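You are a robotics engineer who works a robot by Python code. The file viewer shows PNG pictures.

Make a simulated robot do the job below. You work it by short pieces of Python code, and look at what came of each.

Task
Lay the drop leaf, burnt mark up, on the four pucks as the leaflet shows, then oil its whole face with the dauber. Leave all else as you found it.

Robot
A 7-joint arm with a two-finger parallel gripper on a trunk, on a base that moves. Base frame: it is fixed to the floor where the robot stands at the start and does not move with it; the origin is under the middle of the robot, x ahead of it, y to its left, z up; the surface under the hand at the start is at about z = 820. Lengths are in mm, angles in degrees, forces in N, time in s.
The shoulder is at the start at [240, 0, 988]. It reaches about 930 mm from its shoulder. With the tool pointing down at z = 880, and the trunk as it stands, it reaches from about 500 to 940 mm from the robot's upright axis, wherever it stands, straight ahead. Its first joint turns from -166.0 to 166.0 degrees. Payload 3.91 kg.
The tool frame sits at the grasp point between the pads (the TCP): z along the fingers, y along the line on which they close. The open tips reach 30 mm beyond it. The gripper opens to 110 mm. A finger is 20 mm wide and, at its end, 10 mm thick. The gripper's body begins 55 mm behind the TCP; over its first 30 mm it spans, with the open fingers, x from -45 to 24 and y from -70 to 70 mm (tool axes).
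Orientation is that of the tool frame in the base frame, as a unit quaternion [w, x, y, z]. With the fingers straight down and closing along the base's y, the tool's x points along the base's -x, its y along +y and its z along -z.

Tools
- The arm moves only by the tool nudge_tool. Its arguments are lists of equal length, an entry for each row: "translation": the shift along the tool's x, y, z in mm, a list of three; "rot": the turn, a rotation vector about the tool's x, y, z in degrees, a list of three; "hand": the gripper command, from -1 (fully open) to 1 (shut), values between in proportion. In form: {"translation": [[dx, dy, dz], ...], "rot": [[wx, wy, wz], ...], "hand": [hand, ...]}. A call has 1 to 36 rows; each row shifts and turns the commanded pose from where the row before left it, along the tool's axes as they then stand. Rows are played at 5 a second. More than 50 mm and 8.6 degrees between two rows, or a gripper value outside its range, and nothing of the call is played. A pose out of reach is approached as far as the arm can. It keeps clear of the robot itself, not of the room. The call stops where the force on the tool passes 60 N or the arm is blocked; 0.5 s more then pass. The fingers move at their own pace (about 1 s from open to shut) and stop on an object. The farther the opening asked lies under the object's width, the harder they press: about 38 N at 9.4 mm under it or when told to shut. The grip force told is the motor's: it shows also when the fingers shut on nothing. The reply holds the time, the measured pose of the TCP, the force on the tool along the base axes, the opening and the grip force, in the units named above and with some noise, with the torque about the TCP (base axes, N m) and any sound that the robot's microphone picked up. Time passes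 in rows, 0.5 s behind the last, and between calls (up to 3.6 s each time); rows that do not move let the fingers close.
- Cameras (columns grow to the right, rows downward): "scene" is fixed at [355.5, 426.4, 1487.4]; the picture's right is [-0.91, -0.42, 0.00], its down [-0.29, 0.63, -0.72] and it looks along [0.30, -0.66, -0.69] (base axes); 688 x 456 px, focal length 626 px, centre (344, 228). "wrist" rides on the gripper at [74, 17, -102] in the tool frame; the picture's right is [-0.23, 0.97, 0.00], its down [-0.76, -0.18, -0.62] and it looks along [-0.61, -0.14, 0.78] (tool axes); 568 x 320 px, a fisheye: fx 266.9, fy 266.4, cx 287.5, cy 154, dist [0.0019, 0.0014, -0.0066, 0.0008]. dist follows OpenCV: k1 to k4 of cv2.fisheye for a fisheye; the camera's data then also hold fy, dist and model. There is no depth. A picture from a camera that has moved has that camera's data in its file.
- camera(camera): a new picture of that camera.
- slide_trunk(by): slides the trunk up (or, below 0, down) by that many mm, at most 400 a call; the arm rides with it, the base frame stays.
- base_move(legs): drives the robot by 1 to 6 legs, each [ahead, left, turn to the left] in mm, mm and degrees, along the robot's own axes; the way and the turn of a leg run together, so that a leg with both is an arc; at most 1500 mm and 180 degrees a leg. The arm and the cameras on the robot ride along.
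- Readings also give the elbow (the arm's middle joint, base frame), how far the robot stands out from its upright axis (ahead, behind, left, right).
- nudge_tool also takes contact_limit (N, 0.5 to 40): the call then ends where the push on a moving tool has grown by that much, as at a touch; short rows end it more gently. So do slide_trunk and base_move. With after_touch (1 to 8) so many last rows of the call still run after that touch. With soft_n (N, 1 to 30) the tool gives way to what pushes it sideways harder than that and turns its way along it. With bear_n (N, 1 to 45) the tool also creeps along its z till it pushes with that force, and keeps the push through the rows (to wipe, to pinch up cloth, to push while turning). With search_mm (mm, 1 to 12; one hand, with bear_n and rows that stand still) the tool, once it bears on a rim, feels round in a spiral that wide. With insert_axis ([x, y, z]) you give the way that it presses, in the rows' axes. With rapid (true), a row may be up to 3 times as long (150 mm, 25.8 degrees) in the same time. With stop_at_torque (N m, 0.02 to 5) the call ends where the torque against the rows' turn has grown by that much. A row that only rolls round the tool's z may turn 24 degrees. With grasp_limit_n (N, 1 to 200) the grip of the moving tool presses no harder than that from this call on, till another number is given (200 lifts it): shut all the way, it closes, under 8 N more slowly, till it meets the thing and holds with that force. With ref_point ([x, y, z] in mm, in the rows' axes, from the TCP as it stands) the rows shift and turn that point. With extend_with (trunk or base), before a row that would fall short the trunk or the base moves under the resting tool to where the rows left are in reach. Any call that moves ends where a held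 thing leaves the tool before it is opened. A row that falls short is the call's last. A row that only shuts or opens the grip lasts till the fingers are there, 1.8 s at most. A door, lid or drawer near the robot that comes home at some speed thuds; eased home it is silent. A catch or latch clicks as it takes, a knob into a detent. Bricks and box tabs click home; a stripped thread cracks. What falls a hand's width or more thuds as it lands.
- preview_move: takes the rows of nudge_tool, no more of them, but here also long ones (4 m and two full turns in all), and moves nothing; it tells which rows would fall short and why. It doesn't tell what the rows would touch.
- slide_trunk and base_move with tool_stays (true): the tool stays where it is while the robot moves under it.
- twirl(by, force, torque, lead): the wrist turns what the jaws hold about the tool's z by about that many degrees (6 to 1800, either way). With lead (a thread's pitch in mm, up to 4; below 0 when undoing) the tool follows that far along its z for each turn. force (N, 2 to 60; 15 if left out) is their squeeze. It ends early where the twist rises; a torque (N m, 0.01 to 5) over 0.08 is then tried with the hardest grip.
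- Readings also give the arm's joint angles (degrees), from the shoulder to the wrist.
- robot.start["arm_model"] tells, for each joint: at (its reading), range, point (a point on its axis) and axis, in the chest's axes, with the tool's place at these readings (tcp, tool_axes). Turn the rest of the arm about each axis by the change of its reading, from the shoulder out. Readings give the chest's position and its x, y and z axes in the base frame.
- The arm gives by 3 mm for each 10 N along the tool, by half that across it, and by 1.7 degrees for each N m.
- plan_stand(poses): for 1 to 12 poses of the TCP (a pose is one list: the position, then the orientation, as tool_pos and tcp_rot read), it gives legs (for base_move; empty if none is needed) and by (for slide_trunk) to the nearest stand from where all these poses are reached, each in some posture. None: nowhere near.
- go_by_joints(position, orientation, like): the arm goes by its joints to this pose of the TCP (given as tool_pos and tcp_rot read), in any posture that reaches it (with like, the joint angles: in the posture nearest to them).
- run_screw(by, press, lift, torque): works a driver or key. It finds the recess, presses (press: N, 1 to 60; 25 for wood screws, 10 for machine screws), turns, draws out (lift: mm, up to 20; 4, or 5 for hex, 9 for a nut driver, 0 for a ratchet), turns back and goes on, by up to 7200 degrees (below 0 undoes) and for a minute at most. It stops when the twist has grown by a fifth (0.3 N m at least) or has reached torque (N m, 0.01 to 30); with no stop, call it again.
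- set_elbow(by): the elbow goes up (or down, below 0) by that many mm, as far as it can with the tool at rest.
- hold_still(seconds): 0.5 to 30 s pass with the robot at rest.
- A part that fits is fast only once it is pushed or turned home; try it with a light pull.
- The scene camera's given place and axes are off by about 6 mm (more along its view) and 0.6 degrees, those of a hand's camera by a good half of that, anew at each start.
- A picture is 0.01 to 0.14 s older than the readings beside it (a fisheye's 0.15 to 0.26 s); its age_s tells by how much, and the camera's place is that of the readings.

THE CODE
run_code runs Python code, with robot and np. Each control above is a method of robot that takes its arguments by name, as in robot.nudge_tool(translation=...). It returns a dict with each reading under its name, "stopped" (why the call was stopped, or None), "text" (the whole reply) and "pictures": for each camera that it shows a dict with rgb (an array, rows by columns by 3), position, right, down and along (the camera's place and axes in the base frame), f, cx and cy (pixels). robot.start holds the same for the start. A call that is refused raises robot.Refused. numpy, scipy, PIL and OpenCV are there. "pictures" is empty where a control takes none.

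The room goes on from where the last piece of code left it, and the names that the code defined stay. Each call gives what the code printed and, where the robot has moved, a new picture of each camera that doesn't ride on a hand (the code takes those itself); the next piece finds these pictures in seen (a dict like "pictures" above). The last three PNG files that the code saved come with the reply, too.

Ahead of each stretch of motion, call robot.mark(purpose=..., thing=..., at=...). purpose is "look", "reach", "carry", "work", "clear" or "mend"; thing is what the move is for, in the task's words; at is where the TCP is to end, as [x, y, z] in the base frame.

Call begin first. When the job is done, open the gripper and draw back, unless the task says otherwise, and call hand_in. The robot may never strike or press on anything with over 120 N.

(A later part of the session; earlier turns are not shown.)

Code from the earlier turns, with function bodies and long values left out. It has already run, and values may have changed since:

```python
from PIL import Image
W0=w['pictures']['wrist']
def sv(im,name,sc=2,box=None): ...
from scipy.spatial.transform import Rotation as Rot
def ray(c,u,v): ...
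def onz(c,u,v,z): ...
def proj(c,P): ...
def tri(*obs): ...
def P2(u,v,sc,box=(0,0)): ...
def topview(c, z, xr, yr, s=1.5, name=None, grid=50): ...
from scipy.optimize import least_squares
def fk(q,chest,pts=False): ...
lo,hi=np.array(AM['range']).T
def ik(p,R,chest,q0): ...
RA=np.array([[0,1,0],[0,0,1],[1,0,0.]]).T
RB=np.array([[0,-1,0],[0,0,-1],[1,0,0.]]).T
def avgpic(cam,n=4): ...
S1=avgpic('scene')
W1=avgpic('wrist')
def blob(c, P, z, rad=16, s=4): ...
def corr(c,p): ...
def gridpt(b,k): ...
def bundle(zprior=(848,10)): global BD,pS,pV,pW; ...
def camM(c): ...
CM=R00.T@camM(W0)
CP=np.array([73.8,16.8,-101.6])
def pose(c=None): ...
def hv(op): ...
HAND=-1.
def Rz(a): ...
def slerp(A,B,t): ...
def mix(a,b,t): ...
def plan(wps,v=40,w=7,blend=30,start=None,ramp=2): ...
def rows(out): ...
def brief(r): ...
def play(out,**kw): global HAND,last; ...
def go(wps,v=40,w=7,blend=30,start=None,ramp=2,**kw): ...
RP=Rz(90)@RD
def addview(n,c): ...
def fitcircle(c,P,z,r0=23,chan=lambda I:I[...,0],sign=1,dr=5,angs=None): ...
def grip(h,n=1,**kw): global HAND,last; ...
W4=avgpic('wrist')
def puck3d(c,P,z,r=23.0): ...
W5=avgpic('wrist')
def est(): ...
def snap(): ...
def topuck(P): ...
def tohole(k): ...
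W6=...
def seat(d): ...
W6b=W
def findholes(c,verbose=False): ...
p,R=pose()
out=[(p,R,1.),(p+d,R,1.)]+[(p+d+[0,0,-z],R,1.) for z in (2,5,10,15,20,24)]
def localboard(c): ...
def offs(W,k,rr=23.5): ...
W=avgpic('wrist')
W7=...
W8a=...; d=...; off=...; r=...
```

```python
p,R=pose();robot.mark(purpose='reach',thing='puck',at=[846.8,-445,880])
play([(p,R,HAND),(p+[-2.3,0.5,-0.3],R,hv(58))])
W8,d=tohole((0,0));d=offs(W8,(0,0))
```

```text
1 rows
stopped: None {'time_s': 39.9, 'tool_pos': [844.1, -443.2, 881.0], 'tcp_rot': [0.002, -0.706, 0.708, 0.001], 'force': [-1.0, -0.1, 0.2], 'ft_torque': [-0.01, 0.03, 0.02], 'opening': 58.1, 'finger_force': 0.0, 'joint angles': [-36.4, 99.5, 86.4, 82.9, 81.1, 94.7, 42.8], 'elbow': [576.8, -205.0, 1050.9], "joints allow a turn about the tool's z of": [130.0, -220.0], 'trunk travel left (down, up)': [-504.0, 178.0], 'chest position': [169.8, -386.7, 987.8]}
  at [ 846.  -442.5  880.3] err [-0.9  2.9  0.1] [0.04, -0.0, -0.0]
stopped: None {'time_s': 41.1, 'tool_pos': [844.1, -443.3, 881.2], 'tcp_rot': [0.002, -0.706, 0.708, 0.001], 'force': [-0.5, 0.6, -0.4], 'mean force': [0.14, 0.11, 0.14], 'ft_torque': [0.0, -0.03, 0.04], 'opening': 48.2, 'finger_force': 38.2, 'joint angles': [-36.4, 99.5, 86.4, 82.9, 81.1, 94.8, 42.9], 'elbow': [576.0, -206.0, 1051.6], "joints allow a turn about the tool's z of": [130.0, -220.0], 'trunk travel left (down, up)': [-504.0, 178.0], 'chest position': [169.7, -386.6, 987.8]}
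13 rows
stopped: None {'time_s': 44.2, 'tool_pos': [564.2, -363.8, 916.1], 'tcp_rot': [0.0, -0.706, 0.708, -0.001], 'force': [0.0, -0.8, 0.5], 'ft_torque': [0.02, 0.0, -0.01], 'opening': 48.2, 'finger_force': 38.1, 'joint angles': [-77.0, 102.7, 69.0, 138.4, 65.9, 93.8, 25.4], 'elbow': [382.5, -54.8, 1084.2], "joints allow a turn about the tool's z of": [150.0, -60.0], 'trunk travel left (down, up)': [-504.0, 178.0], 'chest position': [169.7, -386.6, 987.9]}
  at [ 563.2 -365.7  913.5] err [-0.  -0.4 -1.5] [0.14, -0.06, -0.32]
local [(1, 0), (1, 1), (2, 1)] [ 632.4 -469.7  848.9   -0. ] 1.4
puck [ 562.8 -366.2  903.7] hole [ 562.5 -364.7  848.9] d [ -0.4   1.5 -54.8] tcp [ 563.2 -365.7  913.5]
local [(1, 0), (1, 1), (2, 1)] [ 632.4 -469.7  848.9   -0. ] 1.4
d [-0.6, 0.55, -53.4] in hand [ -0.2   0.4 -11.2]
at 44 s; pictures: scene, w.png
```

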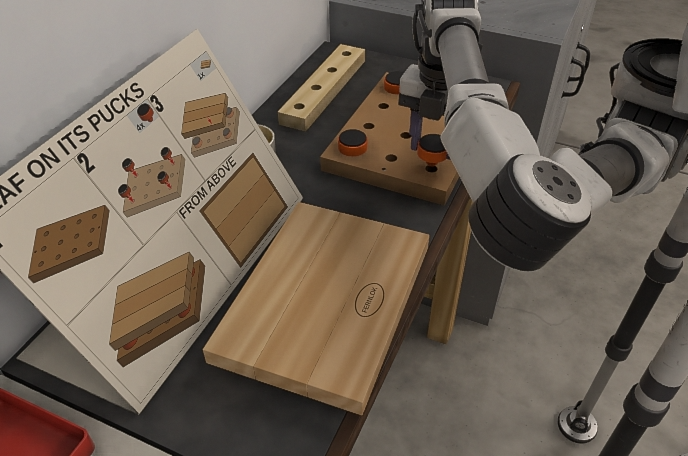

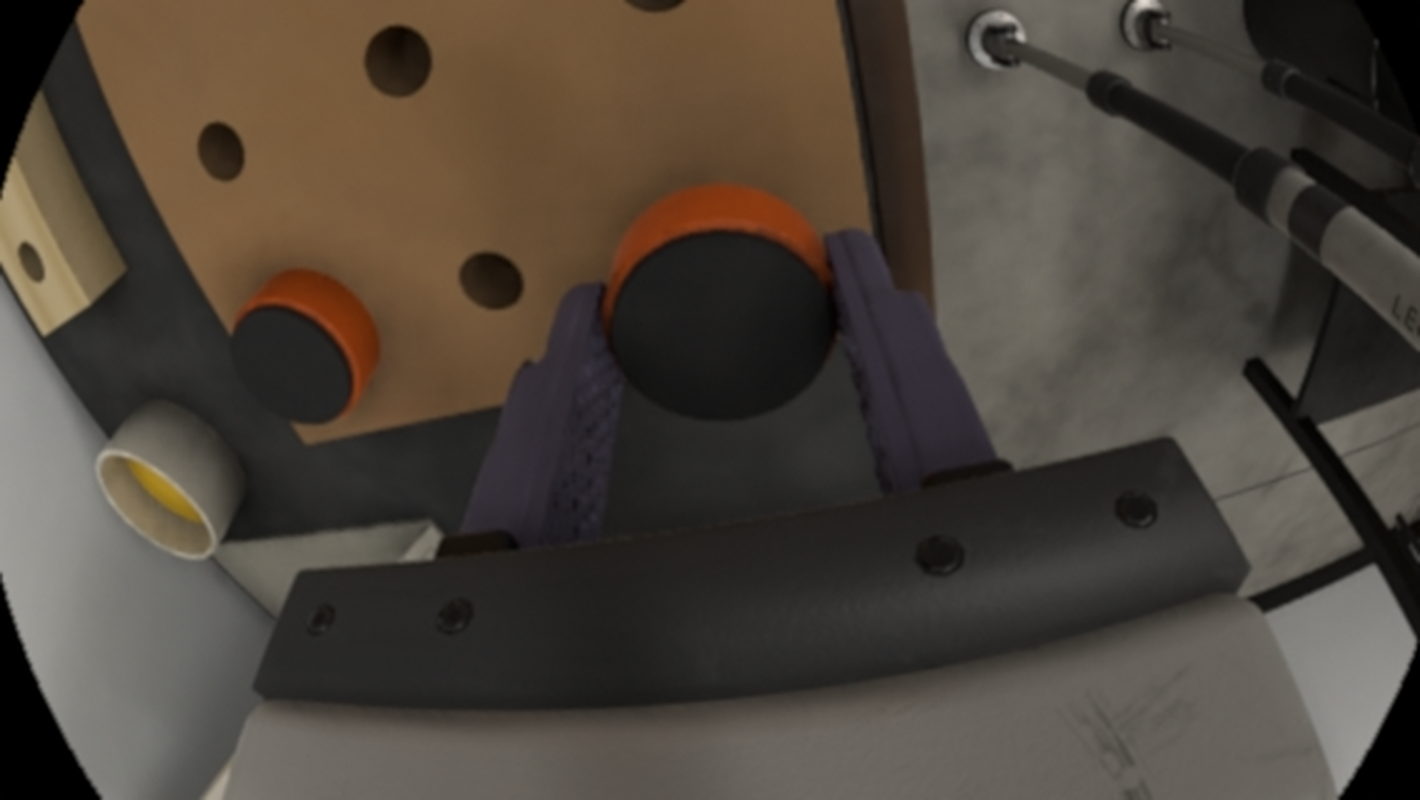

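```python
ok=seat(d*[1,.6,0]);W8b=avgpic('wrist');offs(W8b,(0,0));S8=avgpic('scene')
for n,W in (('W6',W6),('W7',W7),('W8',W8),('W8a',W8a)): addview(n,W)
bundle()
Sc=corr(S1,pS);W0c=corr(W0,pW)
sv(S1,'a.png',5,(190,190,450,430)); sv(S8,'b.png',10,(380,30,480,180))
sv(W0,'c.png',6,(350,20,568,250))
```

```text
8 rows
stopped: stopped in row 8: the force on the tool changed by as much as was asked; the commanded pose now lies on the row's line, as far along as the tool got {'time_s': 46.4, 'tool_pos': [563.5, -364.9, 882.0], 'tcp_rot': [0.001, -0.707, 0.708, 0.0], 'force': [0.3, 0.4, 0.7], 'ft_torque': [0.02, -0.02, 0.03], 'opening': 48.2, 'finger_force': 37.6, 'joint angles': [-76.8, 101.0, 73.9, 140.4, 70.7, 91.4, 24.6], 'elbow': [383.2, -51.5, 1064.4], "joints allow a turn about the tool's z of": [150.0, -80.0], 'trunk travel left (down, up)': [-504.0, 178.0], 'chest position': [169.6, -386.7, 987.8], 'stopped in row 8': "the force on the tool changed by as much as was asked; the commanded pose now lies on the row's line, as far along as the tool got"}
  at [ 563.2 -365.2  882.6] err [0.6 0.1 8.1] [-0.07, -0.08, 0.2]
seat z [ 563.4 -365.1  882.3]
local [(1, 0), (1, 1), (2, 1)] [ 633.3 -468.9  850.4    0.2] 1.7
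d [-0.06, 0.74, -21.01] in hand [ -0.2   0.4 -11.2]
W6 [(1, 3), (2, 2)]
W7 [(0, 0), (1, 0)]
W8 [(1, 0), (1, 1), (2, 1)]
W8a [(1, 0), (2, 1)]
cost 64.97221965668429 90 
S [ 1.79 -1.48  0.47 -0.33  0.02  0.54] 
W [-1.25 -0.95 -0.52 -0.2   0.46  0.15] [0.41 1.29 1.55 0.08 0.05 0.05] 
B [ 633.21 -470.27  848.13    0.09   70.15] [0.33 0.34 1.98 0.06 0.07] 
 [[ 0.41  0.    0.16  0.    0.07 -0.  ]
 [-0.4  -0.51  0.4   0.03 -0.05 -0.07]
 [-0.02  0.21 -0.32 -0.03  0.    0.1 ]
 [-0.31  0.1   0.57  0.01 -0.08 -0.02]
 [ 0.25 -0.31 -0.22  0.02  0.02 -0.01]
 [ 0.14  0.07 -0.28 -0.03  0.   -0.03]
 [-0.45 -0.45  0.1   0.03 -0.04 -0.01]
 [-0.18  0.02  0.2   0.    0.02 -0.02]
 [ 0.54  0.85 -0.62 -0.05  0.08  0.08]]
at 46 s; pictures: scene, a.png, b.png, c.png
```

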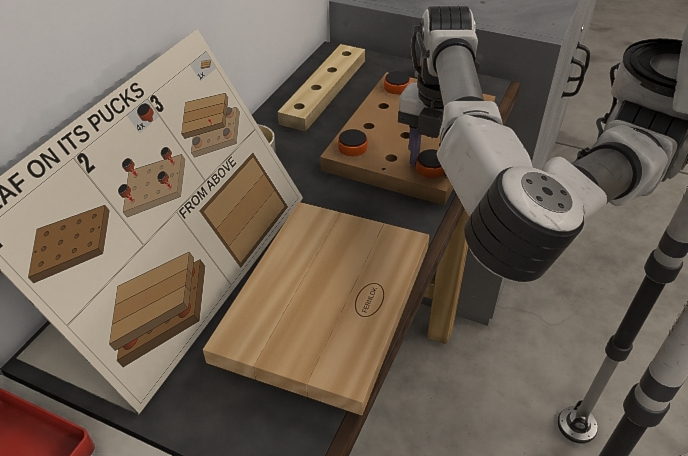

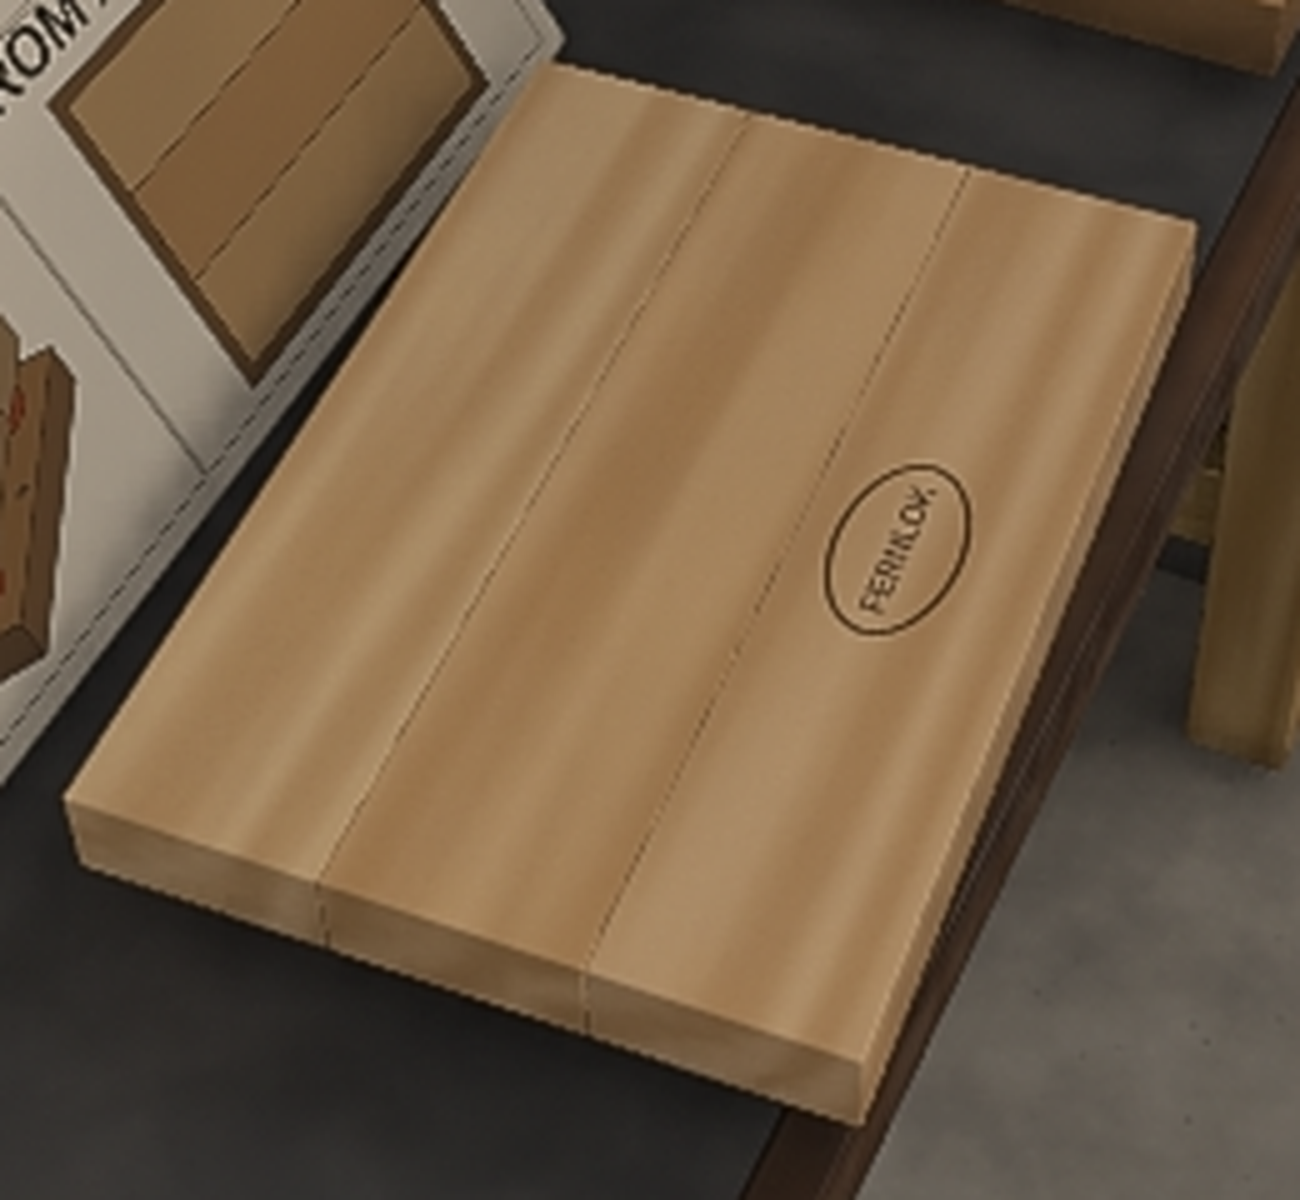

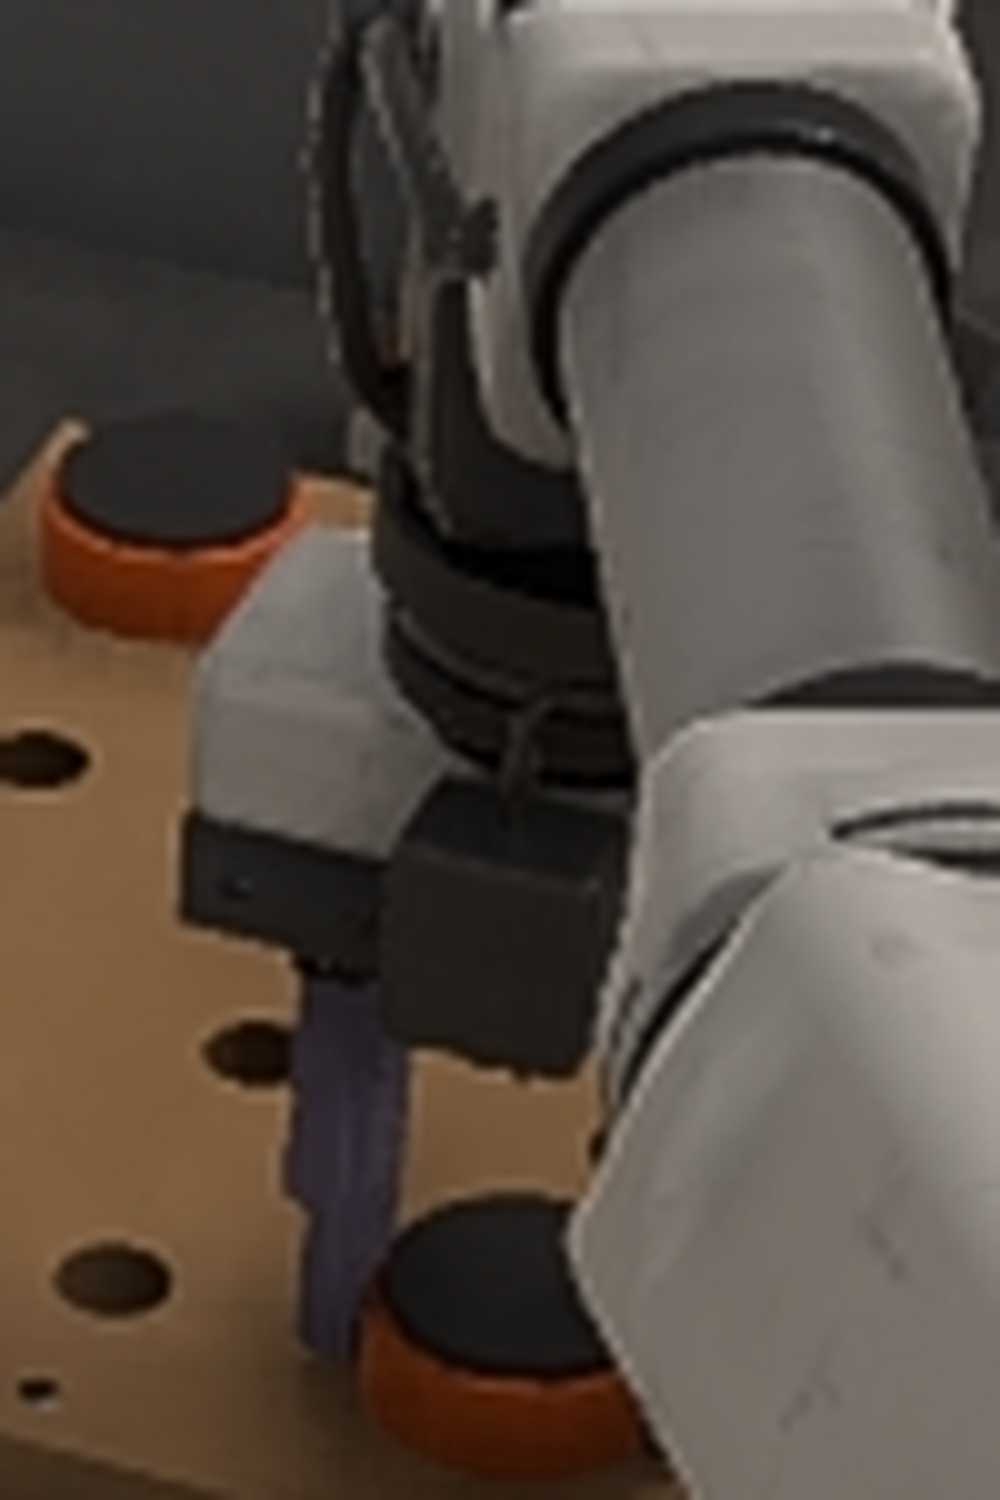

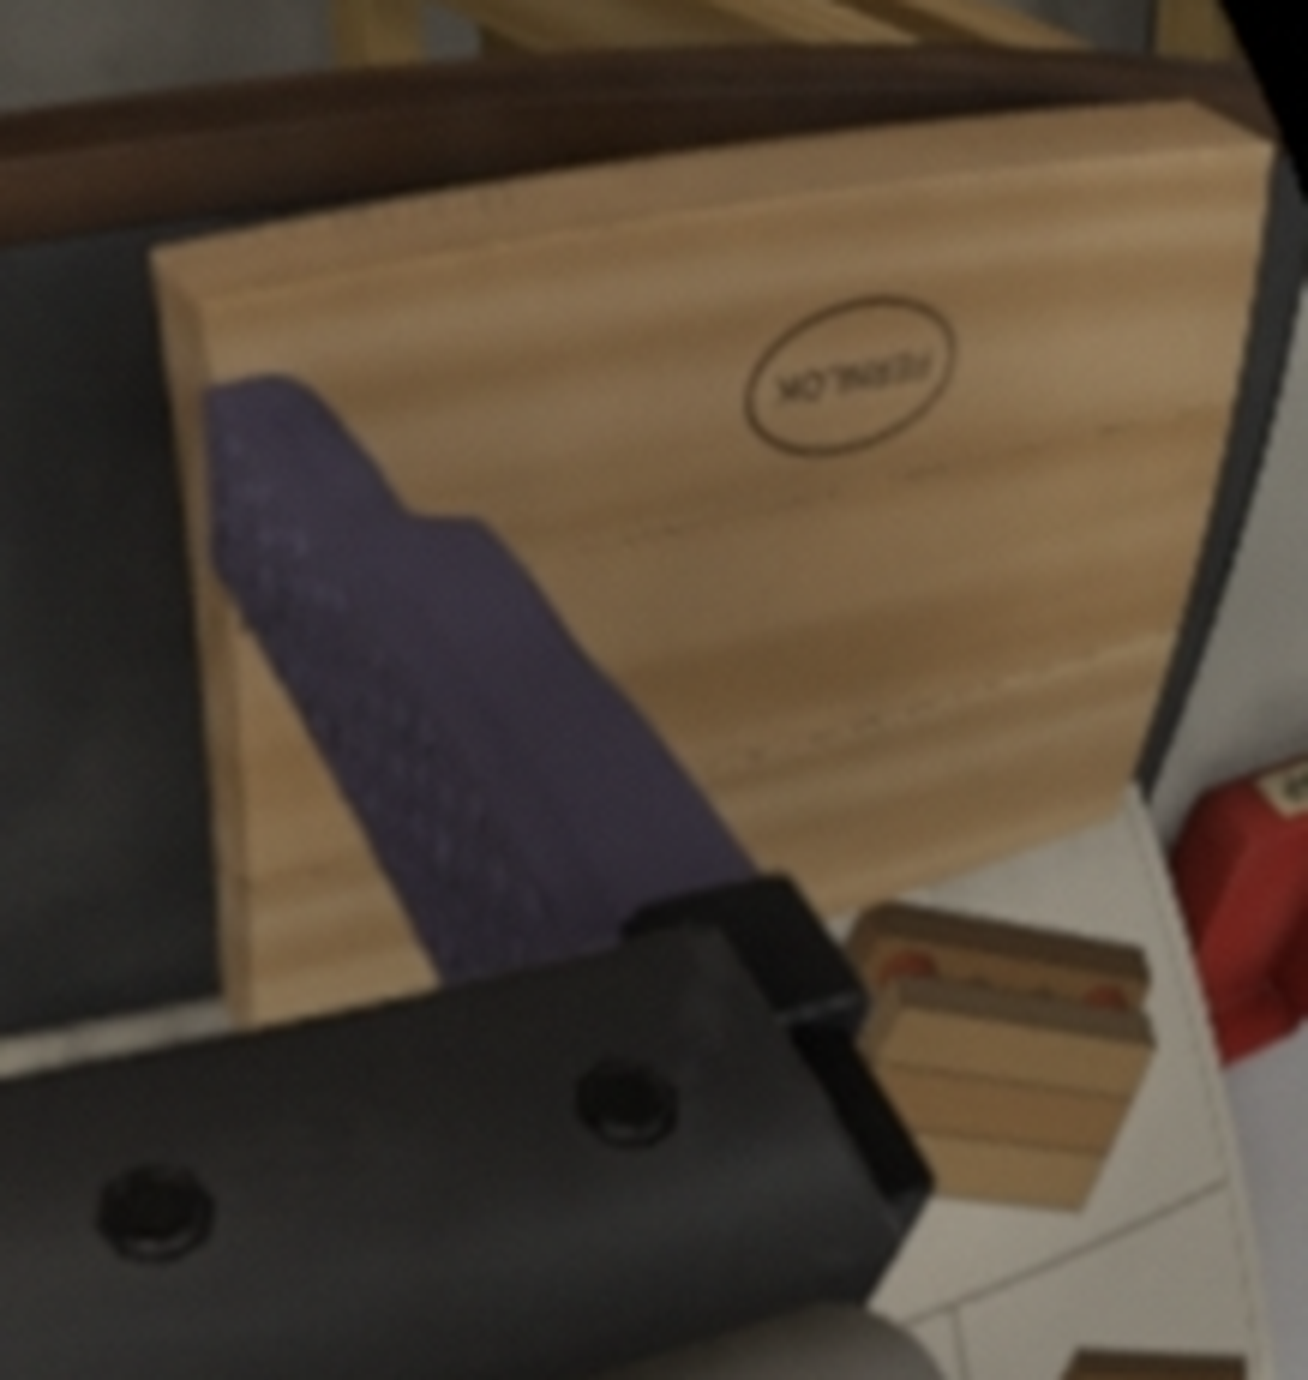

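```python
bundle((849.5,1.));Sc=corr(S1,pS);W0c=corr(W0,pW)
A=(190,190);C=(350,20)
for n,a,b in [('NR top',(1196,223),(200,301)),('NL top',(865,1061),(1275,149)),('NL bot',(861,1126),(1190,100)),('NR bot',(1189,288),(150,252)),('FL top',(63,797),(1125,813)),('mark',(898,549),(851,376))]:
    print(n,tri((Sc,*P2(*a,5,A)),(W0c,*P2(*b,6,C))))
for z in (872,875):
    L=np.array([onz(Sc,*P2(*a,5,A),z) for a in [(865,1061),(1196,223),(553,61),(63,797)]]);print(z,L,np.linalg.norm(L-np.roll(L,1,0),axis=1),L.mean(0))
# bench edge
print('edge',[onz(corr(W8,pW),*P2(*a,2.5),820) for a in [(912,50),(930,250),(850,50),(878,220)]],[onz(W0c,*P2(*a,6,C),820) for a in [(0,162),(0,245),(800,92)]])
# hand in the tool frame
Tc=corr(dict(W0,position=CP,right=CM[:,0],down=CM[:,1],along=CM[:,2]),pW)
def onax(c,u,v,ax,val):
    o,r=ray(c,u,v);return o+r*(val-o[ax])/r[ax]
for a in [(207,385),(295,376),(405,512),(480,520),(575,640),(620,680),(755,875),(785,875),(865,995)]:
    print(a,onax(Tc,*P2(*a,6,C),0,10))
for a in [(1172,437),(1250,570),(300,572),(253,690)]:
    print('rail',a,[onax(Tc,*P2(*a,2.5),0,x) for x in (20,24)])
p,R=est();S8c=corr(S8,pS)
for a in [(180,915),(185,815),(200,690),(285,1190),(300,1210),(302,1350),(300,975),(410,1050)]:
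    print('scene',a,[R.T@(onax(S8c,*P2(*a,10,(380,30)),1,p[1]+d)-p) for d in (10,24)])
```

```text
cost 65.3370919360877 90 
S [ 1.78 -2.07  0.   -0.32  0.02  0.54] 
W [-1.25 -0.28 -1.35 -0.2   0.46  0.15] [0.41 0.69 0.77 0.08 0.05 0.05] 
B [ 633.21 -470.27  849.23    0.09   70.15] [0.33 0.34 0.9  0.06 0.07] 
 [[ 0.4   0.01  0.16  0.    0.07 -0.  ]
 [-0.4  -0.52  0.4   0.03 -0.05 -0.07]
 [-0.02  0.21 -0.32 -0.03  0.    0.1 ]
 [-0.31  0.1   0.57  0.01 -0.08 -0.02]
 [ 0.25 -0.31 -0.22  0.02  0.03 -0.01]
 [ 0.13  0.08 -0.28 -0.03  0.   -0.03]
 [-0.45 -0.45  0.09  0.03 -0.04 -0.01]
 [-0.19  0.02  0.19  0.01  0.02 -0.02]
 [ 0.54  0.85 -0.63 -0.05  0.08  0.08]]
NR top (array([ 509.1, -191.6,  874.8]), [0.4, 0.4])
NL top (array([490.2,  88.5, 877.3]), [0.5, 0.5])
NL bot (array([490.2,  87.9, 848. ]), [0.3, 0.3])
NR bot (array([ 509.3, -192.3,  848.4]), [0.1, 0.1])
FL top (array([687.8, 102.8, 877.6]), [0.8, 0.8])
mark (array([539.8, -49.2, 875.1]), [0.0, 0.0])
872 [[ 490.8   85.6  872. ]
 [ 510.3 -194.6  872. ]
 [ 706.9 -181.9  872. ]
 [ 691.8   99.4  872. ]] [201.4 281.  197.  281.8] [599.9 -47.9 872. ]
875 [[ 490.2   87.3  875. ]
 [ 509.5 -191.6  875. ]
 [ 705.2 -179.   875. ]
 [ 690.1  101.   875. ]] [200.4 279.6 196.1 280.4] [598.7 -45.6 875. ]
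edge [array([ 497.9, -397.1,  820. ]), array([ 498.8, -328.3,  820. ]), array([ 516.3, -399.9,  820. ]), array([ 515.5, -342.9,  820. ])] [array([ 497.3, -212.4,  820. ]), array([ 514.2, -214.6,  820. ]), array([498.5, -25.3, 820. ])]
(207, 385) [10.  55.8 26.7]
(295, 376) [10.  64.2 25.9]
(405, 512) [10.  63.8 -0.1]
(480, 520) [10.  69.2 -2.9]
(575, 640) [ 10.   68.8 -19.8]
(620, 680) [ 10.   69.8 -25. ]
(755, 875) [ 10.   69.1 -44.8]
(785, 875) [ 10.   71.  -45.4]
(865, 995) [ 10.   70.8 -55.5]
rail (1172, 437) [array([ 20. ,  56.7, -56.4]), array([ 24. ,  53.7, -59.8])]
rail (1250, 570) [array([ 20. ,  56.6, -75.9]), array([ 24. ,  53.6, -77.8])]
rail (300, 572) [array([ 20. , -57.4, -56.7]), array([ 24. , -52.1, -60. ])]
rail (253, 690) [array([ 20. , -57.2, -76.2]), array([ 24. , -51.9, -78.1])]
scene (180, 915) [array([-10.2, -58.7, -48.5]), array([-24.2, -53.9, -58.5])]
scene (185, 815) [array([-10.2, -59. , -66.8]), array([-24.2, -54.1, -76.4])]
scene (200, 690) [array([-10.2, -57.9, -89.3]), array([-24.2, -53.1, -98.6])]
scene (285, 1190) [array([-10.1, -38. ,  -1.7]), array([-24.1, -33.6, -12.5])]
scene (300, 1210) [array([-10.1, -35.2,   1.5]), array([-24.1, -30.8,  -9.4])]
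scene (302, 1350) [array([-10. , -32.9,  29.1]), array([-24. , -28.5,  17.7])]
scene (300, 975) [array([-10.1, -38.4, -43. ]), array([-24.1, -34. , -53.1])]
scene (410, 1050) [array([-10.1, -19.6, -34.3]), array([-24.1, -15.5, -44.5])]
at 46 s; pictures: none, as the robot has not moved
```

```python
RL=Rz(3.8)@RB
def margin_scan(p,R,ch):
    res=[];q=np.array(last['joint angles'])
    sh=ch+[100,0,0];wr=p-R[:,2]*205;a=(wr-sh)/np.linalg.norm(wr-sh);left=np.cross([0,0,1],a);left/=np.linalg.norm(left);dn=-np.cross(a,left)
    for ph in (0,20,40,60,80):
        e=np.cos(np.radians(ph))*left+np.sin(np.radians(ph))*dn;n=np.cross(a,e)
        def f(q):
            T,Rt,P=fk(q,ch,1);return np.r_[T-p,Rot.from_matrix(R.T@Rt).as_rotvec()*300,(P[3]-sh)@n]
        if ph==0: q=np.array([-np.degrees(np.arctan2(a[1],a[0]))-45,85,90,100,170,60,20])
        r=least_squares(f,q);q=r.x;res.append((ph,q.round(0),round(min((q-lo).min(),(hi-q).min()))))
    return res
for b in [(-200,-620,988),(-220,-540,988),(-250,-385,780)]:
    ch=np.array([140+b[0],b[1],b[2]]);print(b)
    for p,R in [((450,-55,862),RL),((530,-50,862),RL),((564,-470,910),RB),((485,-470,884),RB)]:
        print(' ',p)
        for x in margin_scan(np.array(p,float),R,ch): print('    ',x)
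def quat(R): q=Rot.from_matrix(R).as_quat();return [q[3],q[0],q[1],q[2]]
print(robot.plan_stand(poses=[[450,-55,862]+quat(RL),[530,-50,862]+quat(RL),[545,-250,910]+quat(RB),[564,-470,884]+quat(RB),[485,-470,884]+quat(RB)])['text'])
```

```text
(-200, -620, 988)
  (450, -55, 862)
     (0, array([-110.,   81.,   98.,   79.,  169.,  -27.,   21.]), -5)
     (20, array([-110.,   68.,   82.,   79.,  208.,  -29.,   -6.]), -44)
     (40, array([-105.,   56.,   65.,   79.,  238.,  -38.,  -23.]), -74)
     (60, array([-96.,  46.,  43.,  79., 258., -50., -29.]), -94)
     (80, array([-80.,  39.,  16.,  79., 274., -62., -30.]), -110)
  (530, -50, 862)
     (0, array([-97.,  81.,  96.,  67., 167., -26.,  22.]), -3)
     (20, array([-97.,  69.,  80.,  67., 205., -28.,  -3.]), -41)
     (40, array([-93.,  59.,  61.,  67., 236., -35., -19.]), -72)
     (60, array([-84.,  51.,  39.,  67., 258., -45., -26.]), -94)
     (80, array([-71.,  46.,  14.,  67., 275., -56., -27.]), -111)
  (564, -470, 910)
     (0, array([-91.,  85., 101., 131., 197.,  41.,  -8.]), -33)
     (20, array([-94.,  67.,  94., 131., 184.,  38.,  21.]), -20)
     (40, array([-94.,  49.,  85., 131., 169.,  39.,  50.]), -5)
     (60, array([-88.,  31.,  73., 131., 157.,  45.,  76.]), 7)
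     (80, array([-62.,  15.,  40., 131., 151.,  53.,  98.]), 13)
  (485, -470, 884)
     (0, array([-104.,   84.,  109.,  142.,  207.,   40.,  -10.]), -43)
     (20, array([-110.,   65.,  104.,  142.,  190.,   34.,   20.]), -26)
     (40, array([-114.,   47.,  100.,  142.,  168.,   35.,   53.]), -4)
     (60, array([-119.,   28.,   97.,  142.,  152.,   41.,   82.]), 5)
     (80, array([-127.,    9.,   99.,  142.,  143.,   52.,  104.]), 5)
(-220, -540, 988)
  (450, -55, 862)
     (0, array([-113.,   81.,  100.,   95.,  154.,  -15.,   37.]), 10)
     (20, array([-114.,   66.,   87.,   95.,  220.,  -17.,  -17.]), -56)
     (40, array([-111.,   52.,   72.,   95.,  253.,  -30.,  -38.]), -89)
     (60, array([-101.,   39.,   51.,   95.,  269.,  -44.,  -42.]), -105)
     (80, array([-79.,  30.,  20.,  95., 282., -59., -40.]), -118)
  (530, -50, 862)
     (0, array([-100.,   81.,   99.,   85.,  -32.,   14.,  222.]), -50)
     (20, array([-101.,   67.,   84.,   85.,   37.,   15.,  165.]), 7)
     (40, array([-97.,  54.,  67.,  85.,  73.,  26., 143.]), 29)
     (60, array([-87.,  43.,  46.,  85.,  91.,  39., 140.]), 32)
     (80, array([-69.,  36.,  17.,  85., 104.,  53., 142.]), 30)
  (564, -470, 910)
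     (0, array([-78.,  85., 102., 132., 195.,  55.,  -6.]), -31)
     (20, array([-81.,  67.,  94., 132., 190.,  51.,  16.]), -26)
     (40, array([-81.,  49.,  86., 132., 183.,  49.,  40.]), -19)
     (60, array([-76.,  30.,  74., 132., 175.,  50.,  64.]), -11)
     (80, array([-51.,  15.,  42., 132., 168.,  52.,  87.]), -4)
  (485, -470, 884)
     (0, array([-88.,  84., 110., 144., 204.,  58.,  -7.]), -40)
     (20, array([-94.,  66., 106., 144., 198.,  51.,  14.]), -34)
     (40, array([-100.,   47.,  102.,  144.,  188.,   47.,   39.]), -24)
     (60, array([-106.,   28.,  101.,  144.,  176.,   47.,   65.]), -12)
     (80, array([-122.,   10.,  110.,  144.,  165.,   50.,   90.]), -1)
(-250, -385, 780)
  (450, -55, 862)
     (0, array([-112.,   96.,   80.,  121.,  148.,   15.,   22.]), 16)
     (20, array([-108.,   79.,   70.,  121.,  125.,   27.,   58.]), 26)
     (40, array([-100.,   63.,   57.,  121.,  121.,   42.,   74.]), 26)
     (60, array([-86.,  50.,  40., 121., 123.,  57.,  86.]), 26)
     (80, array([-64.,  42.,  15., 121., 128.,  71.,  98.]), 26)
  (530, -50, 862)
     (0, array([-99.,  96.,  82., 110., 152.,  16.,  21.]), 12)
     (20, array([-95.,  80.,  70., 110., 131.,  27.,  56.]), 33)
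     (40, array([-87.,  65.,  56., 110., 127.,  40.,  74.]), 37)
     (60, array([-74.,  53.,  38., 110., 129.,  53.,  88.]), 35)
     (80, array([-55.,  46.,  14., 110., 134.,  65., 100.]), 30)
  (564, -470, 910)
     (0, array([-50.,  99.,  73., 124., 161.,  76.,   9.]), 3)
     (20, array([-44.,  82.,  64., 124., 167.,  81.,  26.]), -3)
     (40, array([-34.,  67.,  52., 124., 174.,  84.,  44.]), -10)
     (60, array([-20.,  55.,  35., 124., 182.,  85.,  62.]), -18)
     (80, array([  1.,  48.,  13., 124., 190.,  83.,  79.]), -26)
  (485, -470, 884)
     (0, array([-54.,  97.,  72., 139., 162.,  87.,   7.]), 2)
     (20, array([-47.,  79.,  65., 139., 169.,  92.,  25.]), -5)
     (40, array([-37.,  63.,  54., 139., 177.,  94.,  43.]), -13)
     (60, array([-22.,  49.,  39., 139., 185.,  94.,  62.]), -21)
     (80, array([  2.,  41.,  15., 139., 193.,  91.,  80.]), -29)
legs: [[-75.0, -150.0, 0.0]]
by: -400.0
at 46 s; pictures: scene
```

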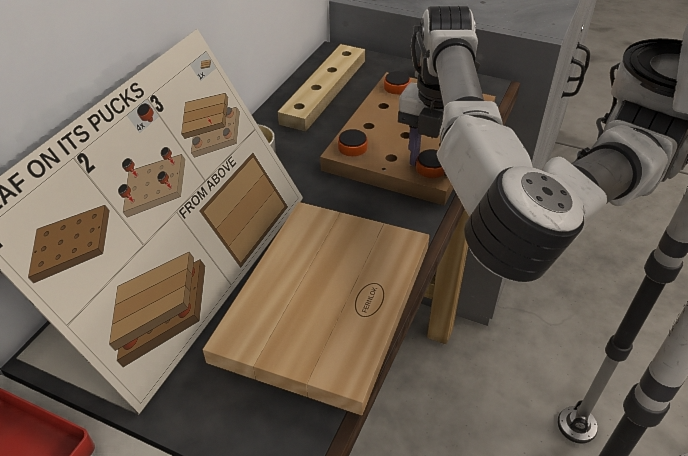

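```python
RL=Rz(3.8)@RA
def solve_sw(p,R,ch,ph,q):
    sh=ch+[100,0,0];wr=p-R[:,2]*205;a=(wr-sh)/np.linalg.norm(wr-sh);left=np.cross([0,0,1],a);left/=np.linalg.norm(left);dn=-np.cross(a,left)
    e=np.cos(np.radians(ph))*left+np.sin(np.radians(ph))*dn;n=np.cross(a,e)
    def f(q):
        T,Rt,P=fk(q,ch,1);return np.r_[T-p,Rot.from_matrix(R.T@Rt).as_rotvec()*300,(P[3]-sh)@n]
    r=least_squares(f,q);return r.x,round(min((r.x-lo).min(),(hi-r.x).min())),round(np.linalg.norm(r.fun),1)
for b in [(-280,-383,988),(-270,-280,988),(-300,-200,988)]:
    ch=np.array([140+b[0],b[1],b[2]]);print(b)
    for ph in (-15,0,15):
      for p,R in [((440,-55,865),RL),((530,-50,862),RL),((545,-280,915),RA),((564,-470,900),RA),((485,-470,884),RA)]:
        print('  ',ph,p,*solve_sw(np.array(p,float),R,ch,ph,np.array([-70,90,95,125,10,-50,0.])))
    qs,_,_=solve_sw(np.array([563+b[0]-30,-365+b[1]+385,945.]),RP,ch,0,np.array(last['joint angles']))
    qe,_,_=solve_sw(np.array([440,-55,865.]),RL,ch,0,np.array([-70,90,95,125,10,-50,0.]))
    for t in np.linspace(0,1,9):
        T,Rt=fk(qs+(qe-qs)*t,ch);print('     path',T,np.round(Rt[:,2],2).tolist())
```

```text
(-280, -383, 988)
   -15 (440, -55, 865) [-104.5   93.7  111.8  117.1   56.4  -26.8  -52.8] 30 0.0
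   -15 (530, -50, 862) [-90.5  92.4 110.7 103.4  52.1 -26.3 -52.6] 32 0.0
   -15 (545, -280, 915) [-74.6  98.  106.5 124.   17.8 -51.1 -23.5] 23 0.0
   -15 (564, -470, 900) [-45.4  96.7 108.1 120.7   8.5 -75.6 -19.6] 26 0.0
   -15 (485, -470, 884) [-48.2  96.3 112.  133.8  12.2 -86.6 -20.2] 13 0.0
   0 (440, -55, 865) [-108.4   81.5  104.1  117.1   43.6  -16.9  -30.6] 30 0.0
   0 (530, -50, 862) [-93.8  81.1 101.5 103.4  41.3 -17.6 -31. ] 43 0.0
   0 (545, -280, 915) [-77.6  85.1  99.3 124.   13.8 -47.4  -6.7] 23 0.0
   0 (564, -470, 900) [-48.6  84.  100.6 120.7  12.4 -73.3  -6.3] 26 0.0
   0 (485, -470, 884) [-52.6  83.3 106.1 133.8  16.9 -83.1  -6.8] 13 0.0
   15 (440, -55, 865) [-110.8   69.    96.9  117.1    3.   -11.3   19.1] 30 0.0
   15 (530, -50, 862) [-95.3  69.4  92.6 103.4   9.8 -12.2  11. ] 44 0.0
   15 (545, -280, 915) [-79.   71.9  92.5 124.    8.4 -44.8  11.3] 23 0.0
   15 (564, -470, 900) [-50.2  71.1  93.5 120.7  15.7 -70.1   7. ] 26 0.0
   15 (485, -470, 884) [-56.   69.9 101.  133.8  20.7 -78.6   6.4] 13 0.0
     path [ 253. -363.  945.] [-0.0, -0.0, -1.0]
     path [ 275.7 -382.2  929. ] [0.0, -0.28, -0.96]
     path [ 307.5 -391.1  923.5] [0.09, -0.52, -0.85]
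     path [ 346.7 -383.2  924.5] [0.24, -0.69, -0.69]
     path [ 388.8 -354.1  927. ] [0.44, -0.75, -0.5]
     path [ 426.6 -302.6  925.7] [0.65, -0.69, -0.32]
     path [ 452.2 -231.1  916.4] [0.84, -0.51, -0.17]
     path [ 458.4 -145.6  896.4] [0.97, -0.25, -0.06]
     path [440. -55. 865.] [1.0, 0.07, 0.0]
(-270, -280, 988)
   -15 (440, -55, 865) [-100.6   94.7  114.3  131.3   39.5  -41.1  -33.5] 16 0.0
   -15 (530, -50, 862) [-87.1  93.5 112.2 117.3  34.9 -40.  -34.3] 30 0.0
   -15 (545, -280, 915) [-61.5  98.3 106.7 128.4  11.7 -67.5 -19.8] 19 0.0
   -15 (564, -470, 900) [-29.4  96.3 107.8 115.9   3.4 -86.1 -18.8] 28 0.0
   -15 (485, -470, 884) [-29.4  96.  111.  128.2   5.3 -98.6 -20.4] 16 0.0
   0 (440, -55, 865) [-105.5   81.9  108.3  131.3   30.9  -33.1  -14.9] 16 0.0
   0 (530, -50, 862) [-91.1  81.3 104.5 117.3  28.  -33.2 -16. ] 30 0.0
   0 (545, -280, 915) [-64.6  85.2 100.1 128.4  12.4 -64.7  -5.4] 19 0.0
   0 (564, -470, 900) [-32.5  83.9  99.8 115.9  10.4 -84.5  -6.1] 30 0.0
   0 (485, -470, 884) [-33.5  83.1 104.4 128.2  13.7 -96.4  -7. ] 19 0.0
   15 (440, -55, 865) [-109.3   68.8  103.   131.3   15.4  -27.6   10. ] 16 0.0
   15 (530, -50, 862) [-93.6  68.8  97.3 117.3  15.7 -28.4   7.3] 30 0.0
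   15 (545, -280, 915) [-66.3  71.8  93.9 128.4  12.3 -61.8   9.4] 19 0.0
   15 (564, -470, 900) [-33.8  71.3  92.1 115.9  16.8 -81.5   6.3] 31 0.0
   15 (485, -470, 884) [-36.2  69.9  98.5 128.2  21.2 -92.4   5.9] 19 0.0
     path [ 263. -260.  945.] [-0.0, -0.0, -1.0]
     path [ 273.8 -293.7  924.5] [-0.02, -0.31, -0.95]
     path [ 294.3 -319.5  919.7] [0.03, -0.58, -0.81]
     path [ 325.8 -329.1  925.6] [0.17, -0.77, -0.61]
     path [ 365.2 -316.1  934.4] [0.37, -0.84, -0.39]
     path [ 405.5 -277.8  938.1] [0.6, -0.77, -0.19]
     path [ 437.4 -216.2  929.8] [0.81, -0.58, -0.05]
     path [ 451.3 -138.4  905.5] [0.96, -0.28, 0.01]
     path [440. -55. 865.] [1.0, 0.07, 0.0]
(-300, -200, 988)
   -15 (440, -55, 865) [-87.2  94.8 115.  134.1  30.1 -55.3 -26.1] 13 0.0
   -15 (530, -50, 862) [-75.9  93.6 112.4 118.7  26.3 -50.9 -27.9] 28 0.0
   -15 (545, -280, 915) [-46.9  97.8 106.3 121.3   6.9 -74.4 -18.7] 26 0.0
   -15 (564, -470, 900) [-16.3  95.2 107.3 102.4   0.1 -85.3 -18. ] 29 0.0
   -15 (485, -470, 884) [-16.4  95.  109.5 115.    0.9 -97.9 -19.9] 17 0.0
   0 (440, -55, 865) [-92.4  82.  109.3 134.1  26.4 -48.7 -10.7] 13 0.0
   0 (530, -50, 862) [-80.   81.4 104.9 118.7  23.5 -45.4 -12.2] 28 0.0
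   0 (545, -280, 915) [-49.7  85.1  98.9 121.3  10.5 -72.4  -5.2] 26 0.0
   0 (564, -470, 900) [-18.8  83.8  97.8 102.4   8.4 -84.5  -6.3] 31 0.0
   0 (485, -470, 884) [-19.8  82.8 101.4 115.   10.6 -96.6  -7.3] 18 0.0
   15 (440, -55, 865) [-96.5  68.8 104.5 134.1  19.9 -43.2   7. ] 13 0.0
   15 (530, -50, 862) [-82.6  68.7  97.9 118.7  18.2 -40.8   5.5] 28 0.0
   15 (545, -280, 915) [-51.   72.   91.7 121.3  13.4 -69.7   8.3] 26 0.0
   15 (564, -470, 900) [-19.5  72.1  88.6 102.4  16.5 -81.9   5.2] 33 0.0
   15 (485, -470, 884) [-21.5  70.3  93.7 115.   19.7 -93.3   5. ] 22 0.0
     path [ 233. -180.  945.] [-0.0, -0.0, -1.0]
     path [ 242.6 -229.8  925.2] [-0.03, -0.34, -0.94]
     path [ 261.6 -270.6  925. ] [0.01, -0.63, -0.78]
     path [ 293.3 -293.2  937.2] [0.14, -0.83, -0.54]
     path [ 335.8 -290.5  951.4] [0.34, -0.89, -0.3]
     path [ 382.1 -260.1  957. ] [0.57, -0.81, -0.09]
     path [ 422.  -205.   945.7] [0.8, -0.6, 0.04]
     path [ 444.3 -132.9  914.2] [0.95, -0.29, 0.06]
     path [440. -55. 865.] [1.0, 0.07, 0.0]
at 46 s; pictures: none, as the robot has not moved
```

```python
p,R=est();robot.mark(purpose='clear',thing='puck',at=[p[0],p[1],950])
grip(hv(64))
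go([(p+[0,0,35],RP,hv(64)),([p[0],p[1],950],RP,hv(42))],v=25,blend=0,start=(p,R))
robot.mark(purpose='reach',thing='drop leaf',at=[530,-50,862])
r=robot.base_move(legs=[[-310,53,0]]);last=r;brief(r)
S9=avgpic('scene');sv(S9,'s.png',5,(290,30,530,220))
ch=np.array(r['chest position'])
qe,m,e=solve_sw(np.array([425,-56.5,862.]),RL,ch,0,np.array([-70,90,95,125,10,-50,0.]));print(qe,m,e)
qs=np.array(r['joint angles'])
for t in np.linspace(0,1,9):
    T,Rt=fk(qs+(qe-qs)*t,ch);print('     path',T,np.round(Rt[:,2],2).tolist())
```

```text
stopped: None {'time_s': 47.2, 'tool_pos': [562.5, -365.8, 882.5], 'tcp_rot': [0.0, -0.707, 0.708, 0.001], 'force': [-0.3, -1.1, -0.3], 'mean force': [0.31, 0.02, 0.47], 'ft_torque': [0.01, 0.01, -0.01], 'opening': 64.2, 'finger_force': 0.1, 'joint angles': [-76.8, 101.0, 73.9, 140.6, 70.7, 91.4, 24.4], 'elbow': [383.2, -51.5, 1064.4], "joints allow a turn about the tool's z of": [150.0, -80.0], 'trunk travel left (down, up)': [-504.0, 178.0], 'chest position': [169.7, -386.7, 987.9]}
5 rows
stopped: None {'time_s': 48.7, 'tool_pos': [564.2, -364.5, 950.5], 'tcp_rot': [0.001, 0.708, -0.706, 0.002], 'force': [0.1, -0.8, 0.2], 'ft_torque': [0.04, -0.02, 0.02], 'opening': 42.6, 'finger_force': 0.0, 'joint angles': [-76.9, 104.8, 63.8, 135.4, 60.7, 96.6, 26.0], 'elbow': [379.7, -56.4, 1098.4], "joints allow a turn about the tool's z of": [150.0, -40.0], 'trunk travel left (down, up)': [-504.0, 178.0], 'chest position': [169.7, -386.6, 987.9]}
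  at [ 563.  -364.3  950.6] err [-0.4  0.8  0.6] [-0.11, 0.06, 0.1]
stopped: stopped in leg 1: the robot was blocked (the scanner: something stands in the base's way); the commanded pose is now the measured one {'time_s': 51.5, 'tool_pos': [534.8, -358.8, 950.8], 'tcp_rot': [0.002, 0.708, -0.706, 0.001], 'force': [-0.9, 0.8, -1.4], 'ft_torque': [-0.01, 0.05, 0.02], 'opening': 42.6, 'finger_force': 0.1, 'joint angles': [-76.8, 104.8, 63.8, 135.4, 60.7, 96.7, 26.0], 'elbow': [348.3, -54.5, 1098.8], 'trunk travel left (down, up)': [-504.0, 178.0], 'chest position': [140.4, -379.9, 988.8], 'stops so far': 1, 'stopped in leg 1': "the robot was blocked (the scanner: something stands in the base's way); the commanded pose is now the measured one"}
[-163.2   81.9  110.7  136.    -0.2   21.9   22.4] 1 0.0
     path [ 533.8 -358.1  950.3] [-0.0, -0.0, -1.0]
     path [ 516.6 -342.1  924.7] [-0.1, -0.26, -0.96]
     path [ 506.  -329.5  911.6] [-0.08, -0.52, -0.85]
     path [ 504.3 -312.2  908.4] [0.06, -0.73, -0.69]
     path [ 507.9 -283.   910.2] [0.29, -0.82, -0.49]
     path [ 509.3 -238.   911.4] [0.57, -0.77, -0.3]
     path [ 499.6 -179.6  906.5] [0.81, -0.58, -0.14]
     path [ 472.1 -115.3  890.9] [0.96, -0.28, -0.03]
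     path [425.  -56.5 862. ] [1.0, 0.07, 0.0]
at 52 s; pictures: scene, s.png
```

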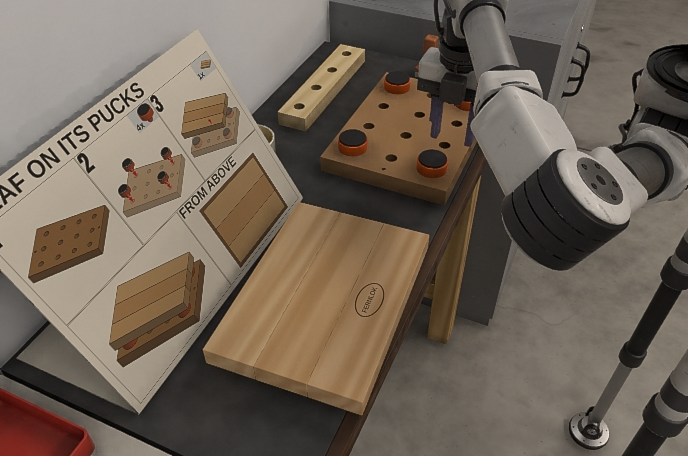

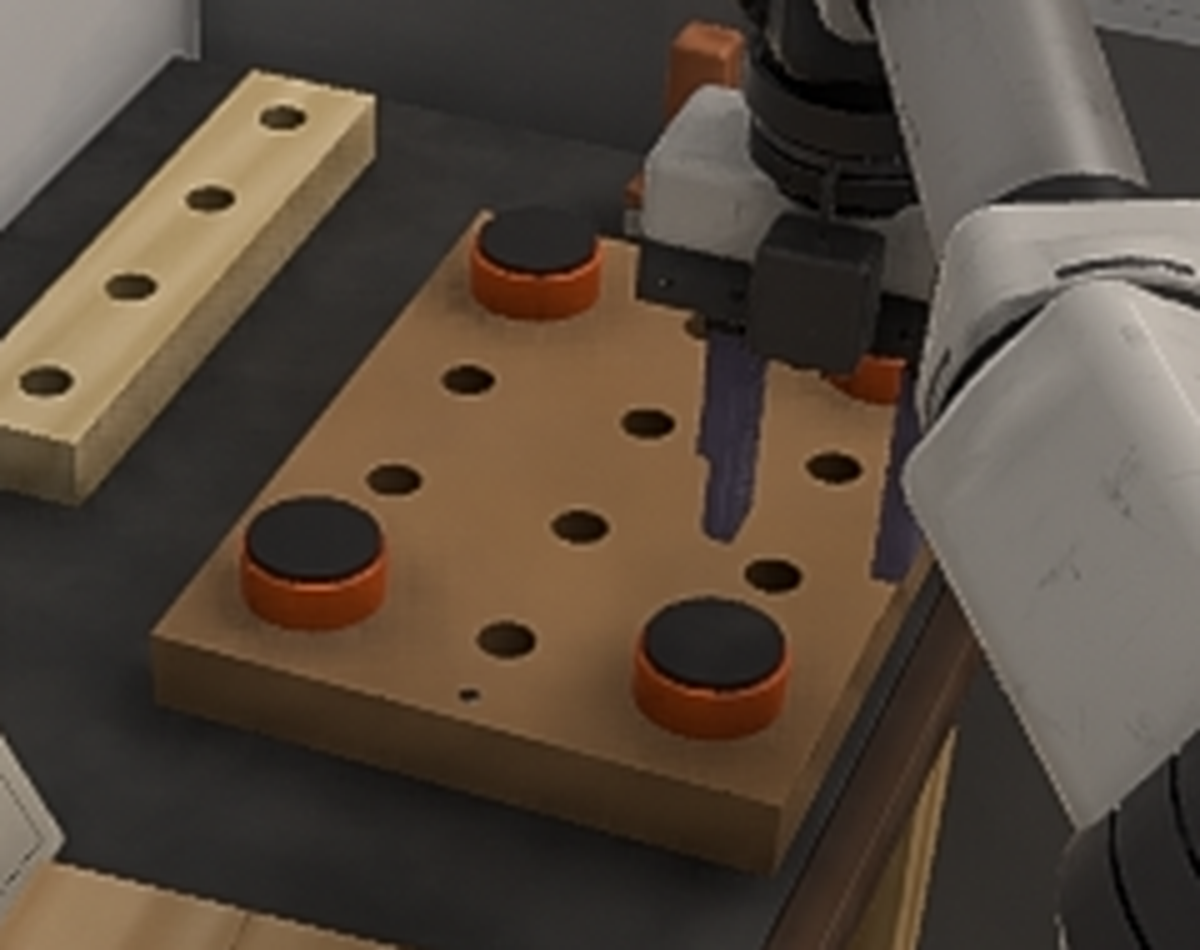

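```python
print(last['text'])
W9=avgpic('wrist')
def gam(c,g=.6): d=dict(c);d['rgb']=255*(np.asarray(c['rgb'])/255.)**g;return d
sv(gam(W9),'w.png',2.5)
Is=[topview(gam(corr(W,pW)),0,(-1200,700),(-1500,1200),.27,grid=200) for W in (W9,W6,W0,W1)]
Is[3]=topview(gam(corr(S1,pS)),0,(-1200,700),(-1500,1200),.27,grid=200)
I=Image.new('RGB',(Is[0].width*2,Is[0].height*2))
for i,x in enumerate(Is): I.paste(x,((i%2)*x.width,(i//2)*x.height))
I.save('a.png')
I=Image.new('RGB',(1680,1280))
for i,W in enumerate((W9,W6)):
    I.paste(Image.fromarray(gam(W,.5)['rgb'].astype(np.uint8)).crop((358,0,568,320)).resize((840,1280),Image.LANCZOS),(840*i,0))
I.save('b.png')
```

```text
time_s: 51.5
tool_pos: [534.8, -358.8, 950.8]
tcp_rot: [0.002, 0.708, -0.706, 0.001]
force: [-0.9, 0.8, -1.4]
ft_torque: [-0.01, 0.05, 0.02]
opening: 42.6
finger_force: 0.1
joint angles: [-76.8, 104.8, 63.8, 135.4, 60.7, 96.7, 26.0]
elbow: [348.3, -54.5, 1098.8]
trunk travel left (down, up): [-504.0, 178.0]
robot x, y, heading: [-0.7, -376.9, -0.3]
stands out: [590.0, 340.0, 396.0, 340.0]
chest position: [140.4, -379.9, 988.8]
chest axes: [[1.0, -0.0022, 0.0], [0.0022, 1.0, 0.0], [0.0, 0.0, 1.0]]
stops so far: 1
stopped in leg 1: the robot was blocked (the scanner: something stands in the base's way); the commanded pose is now the measured one
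at 52 s; pictures: w.png, a.png, b.png
```

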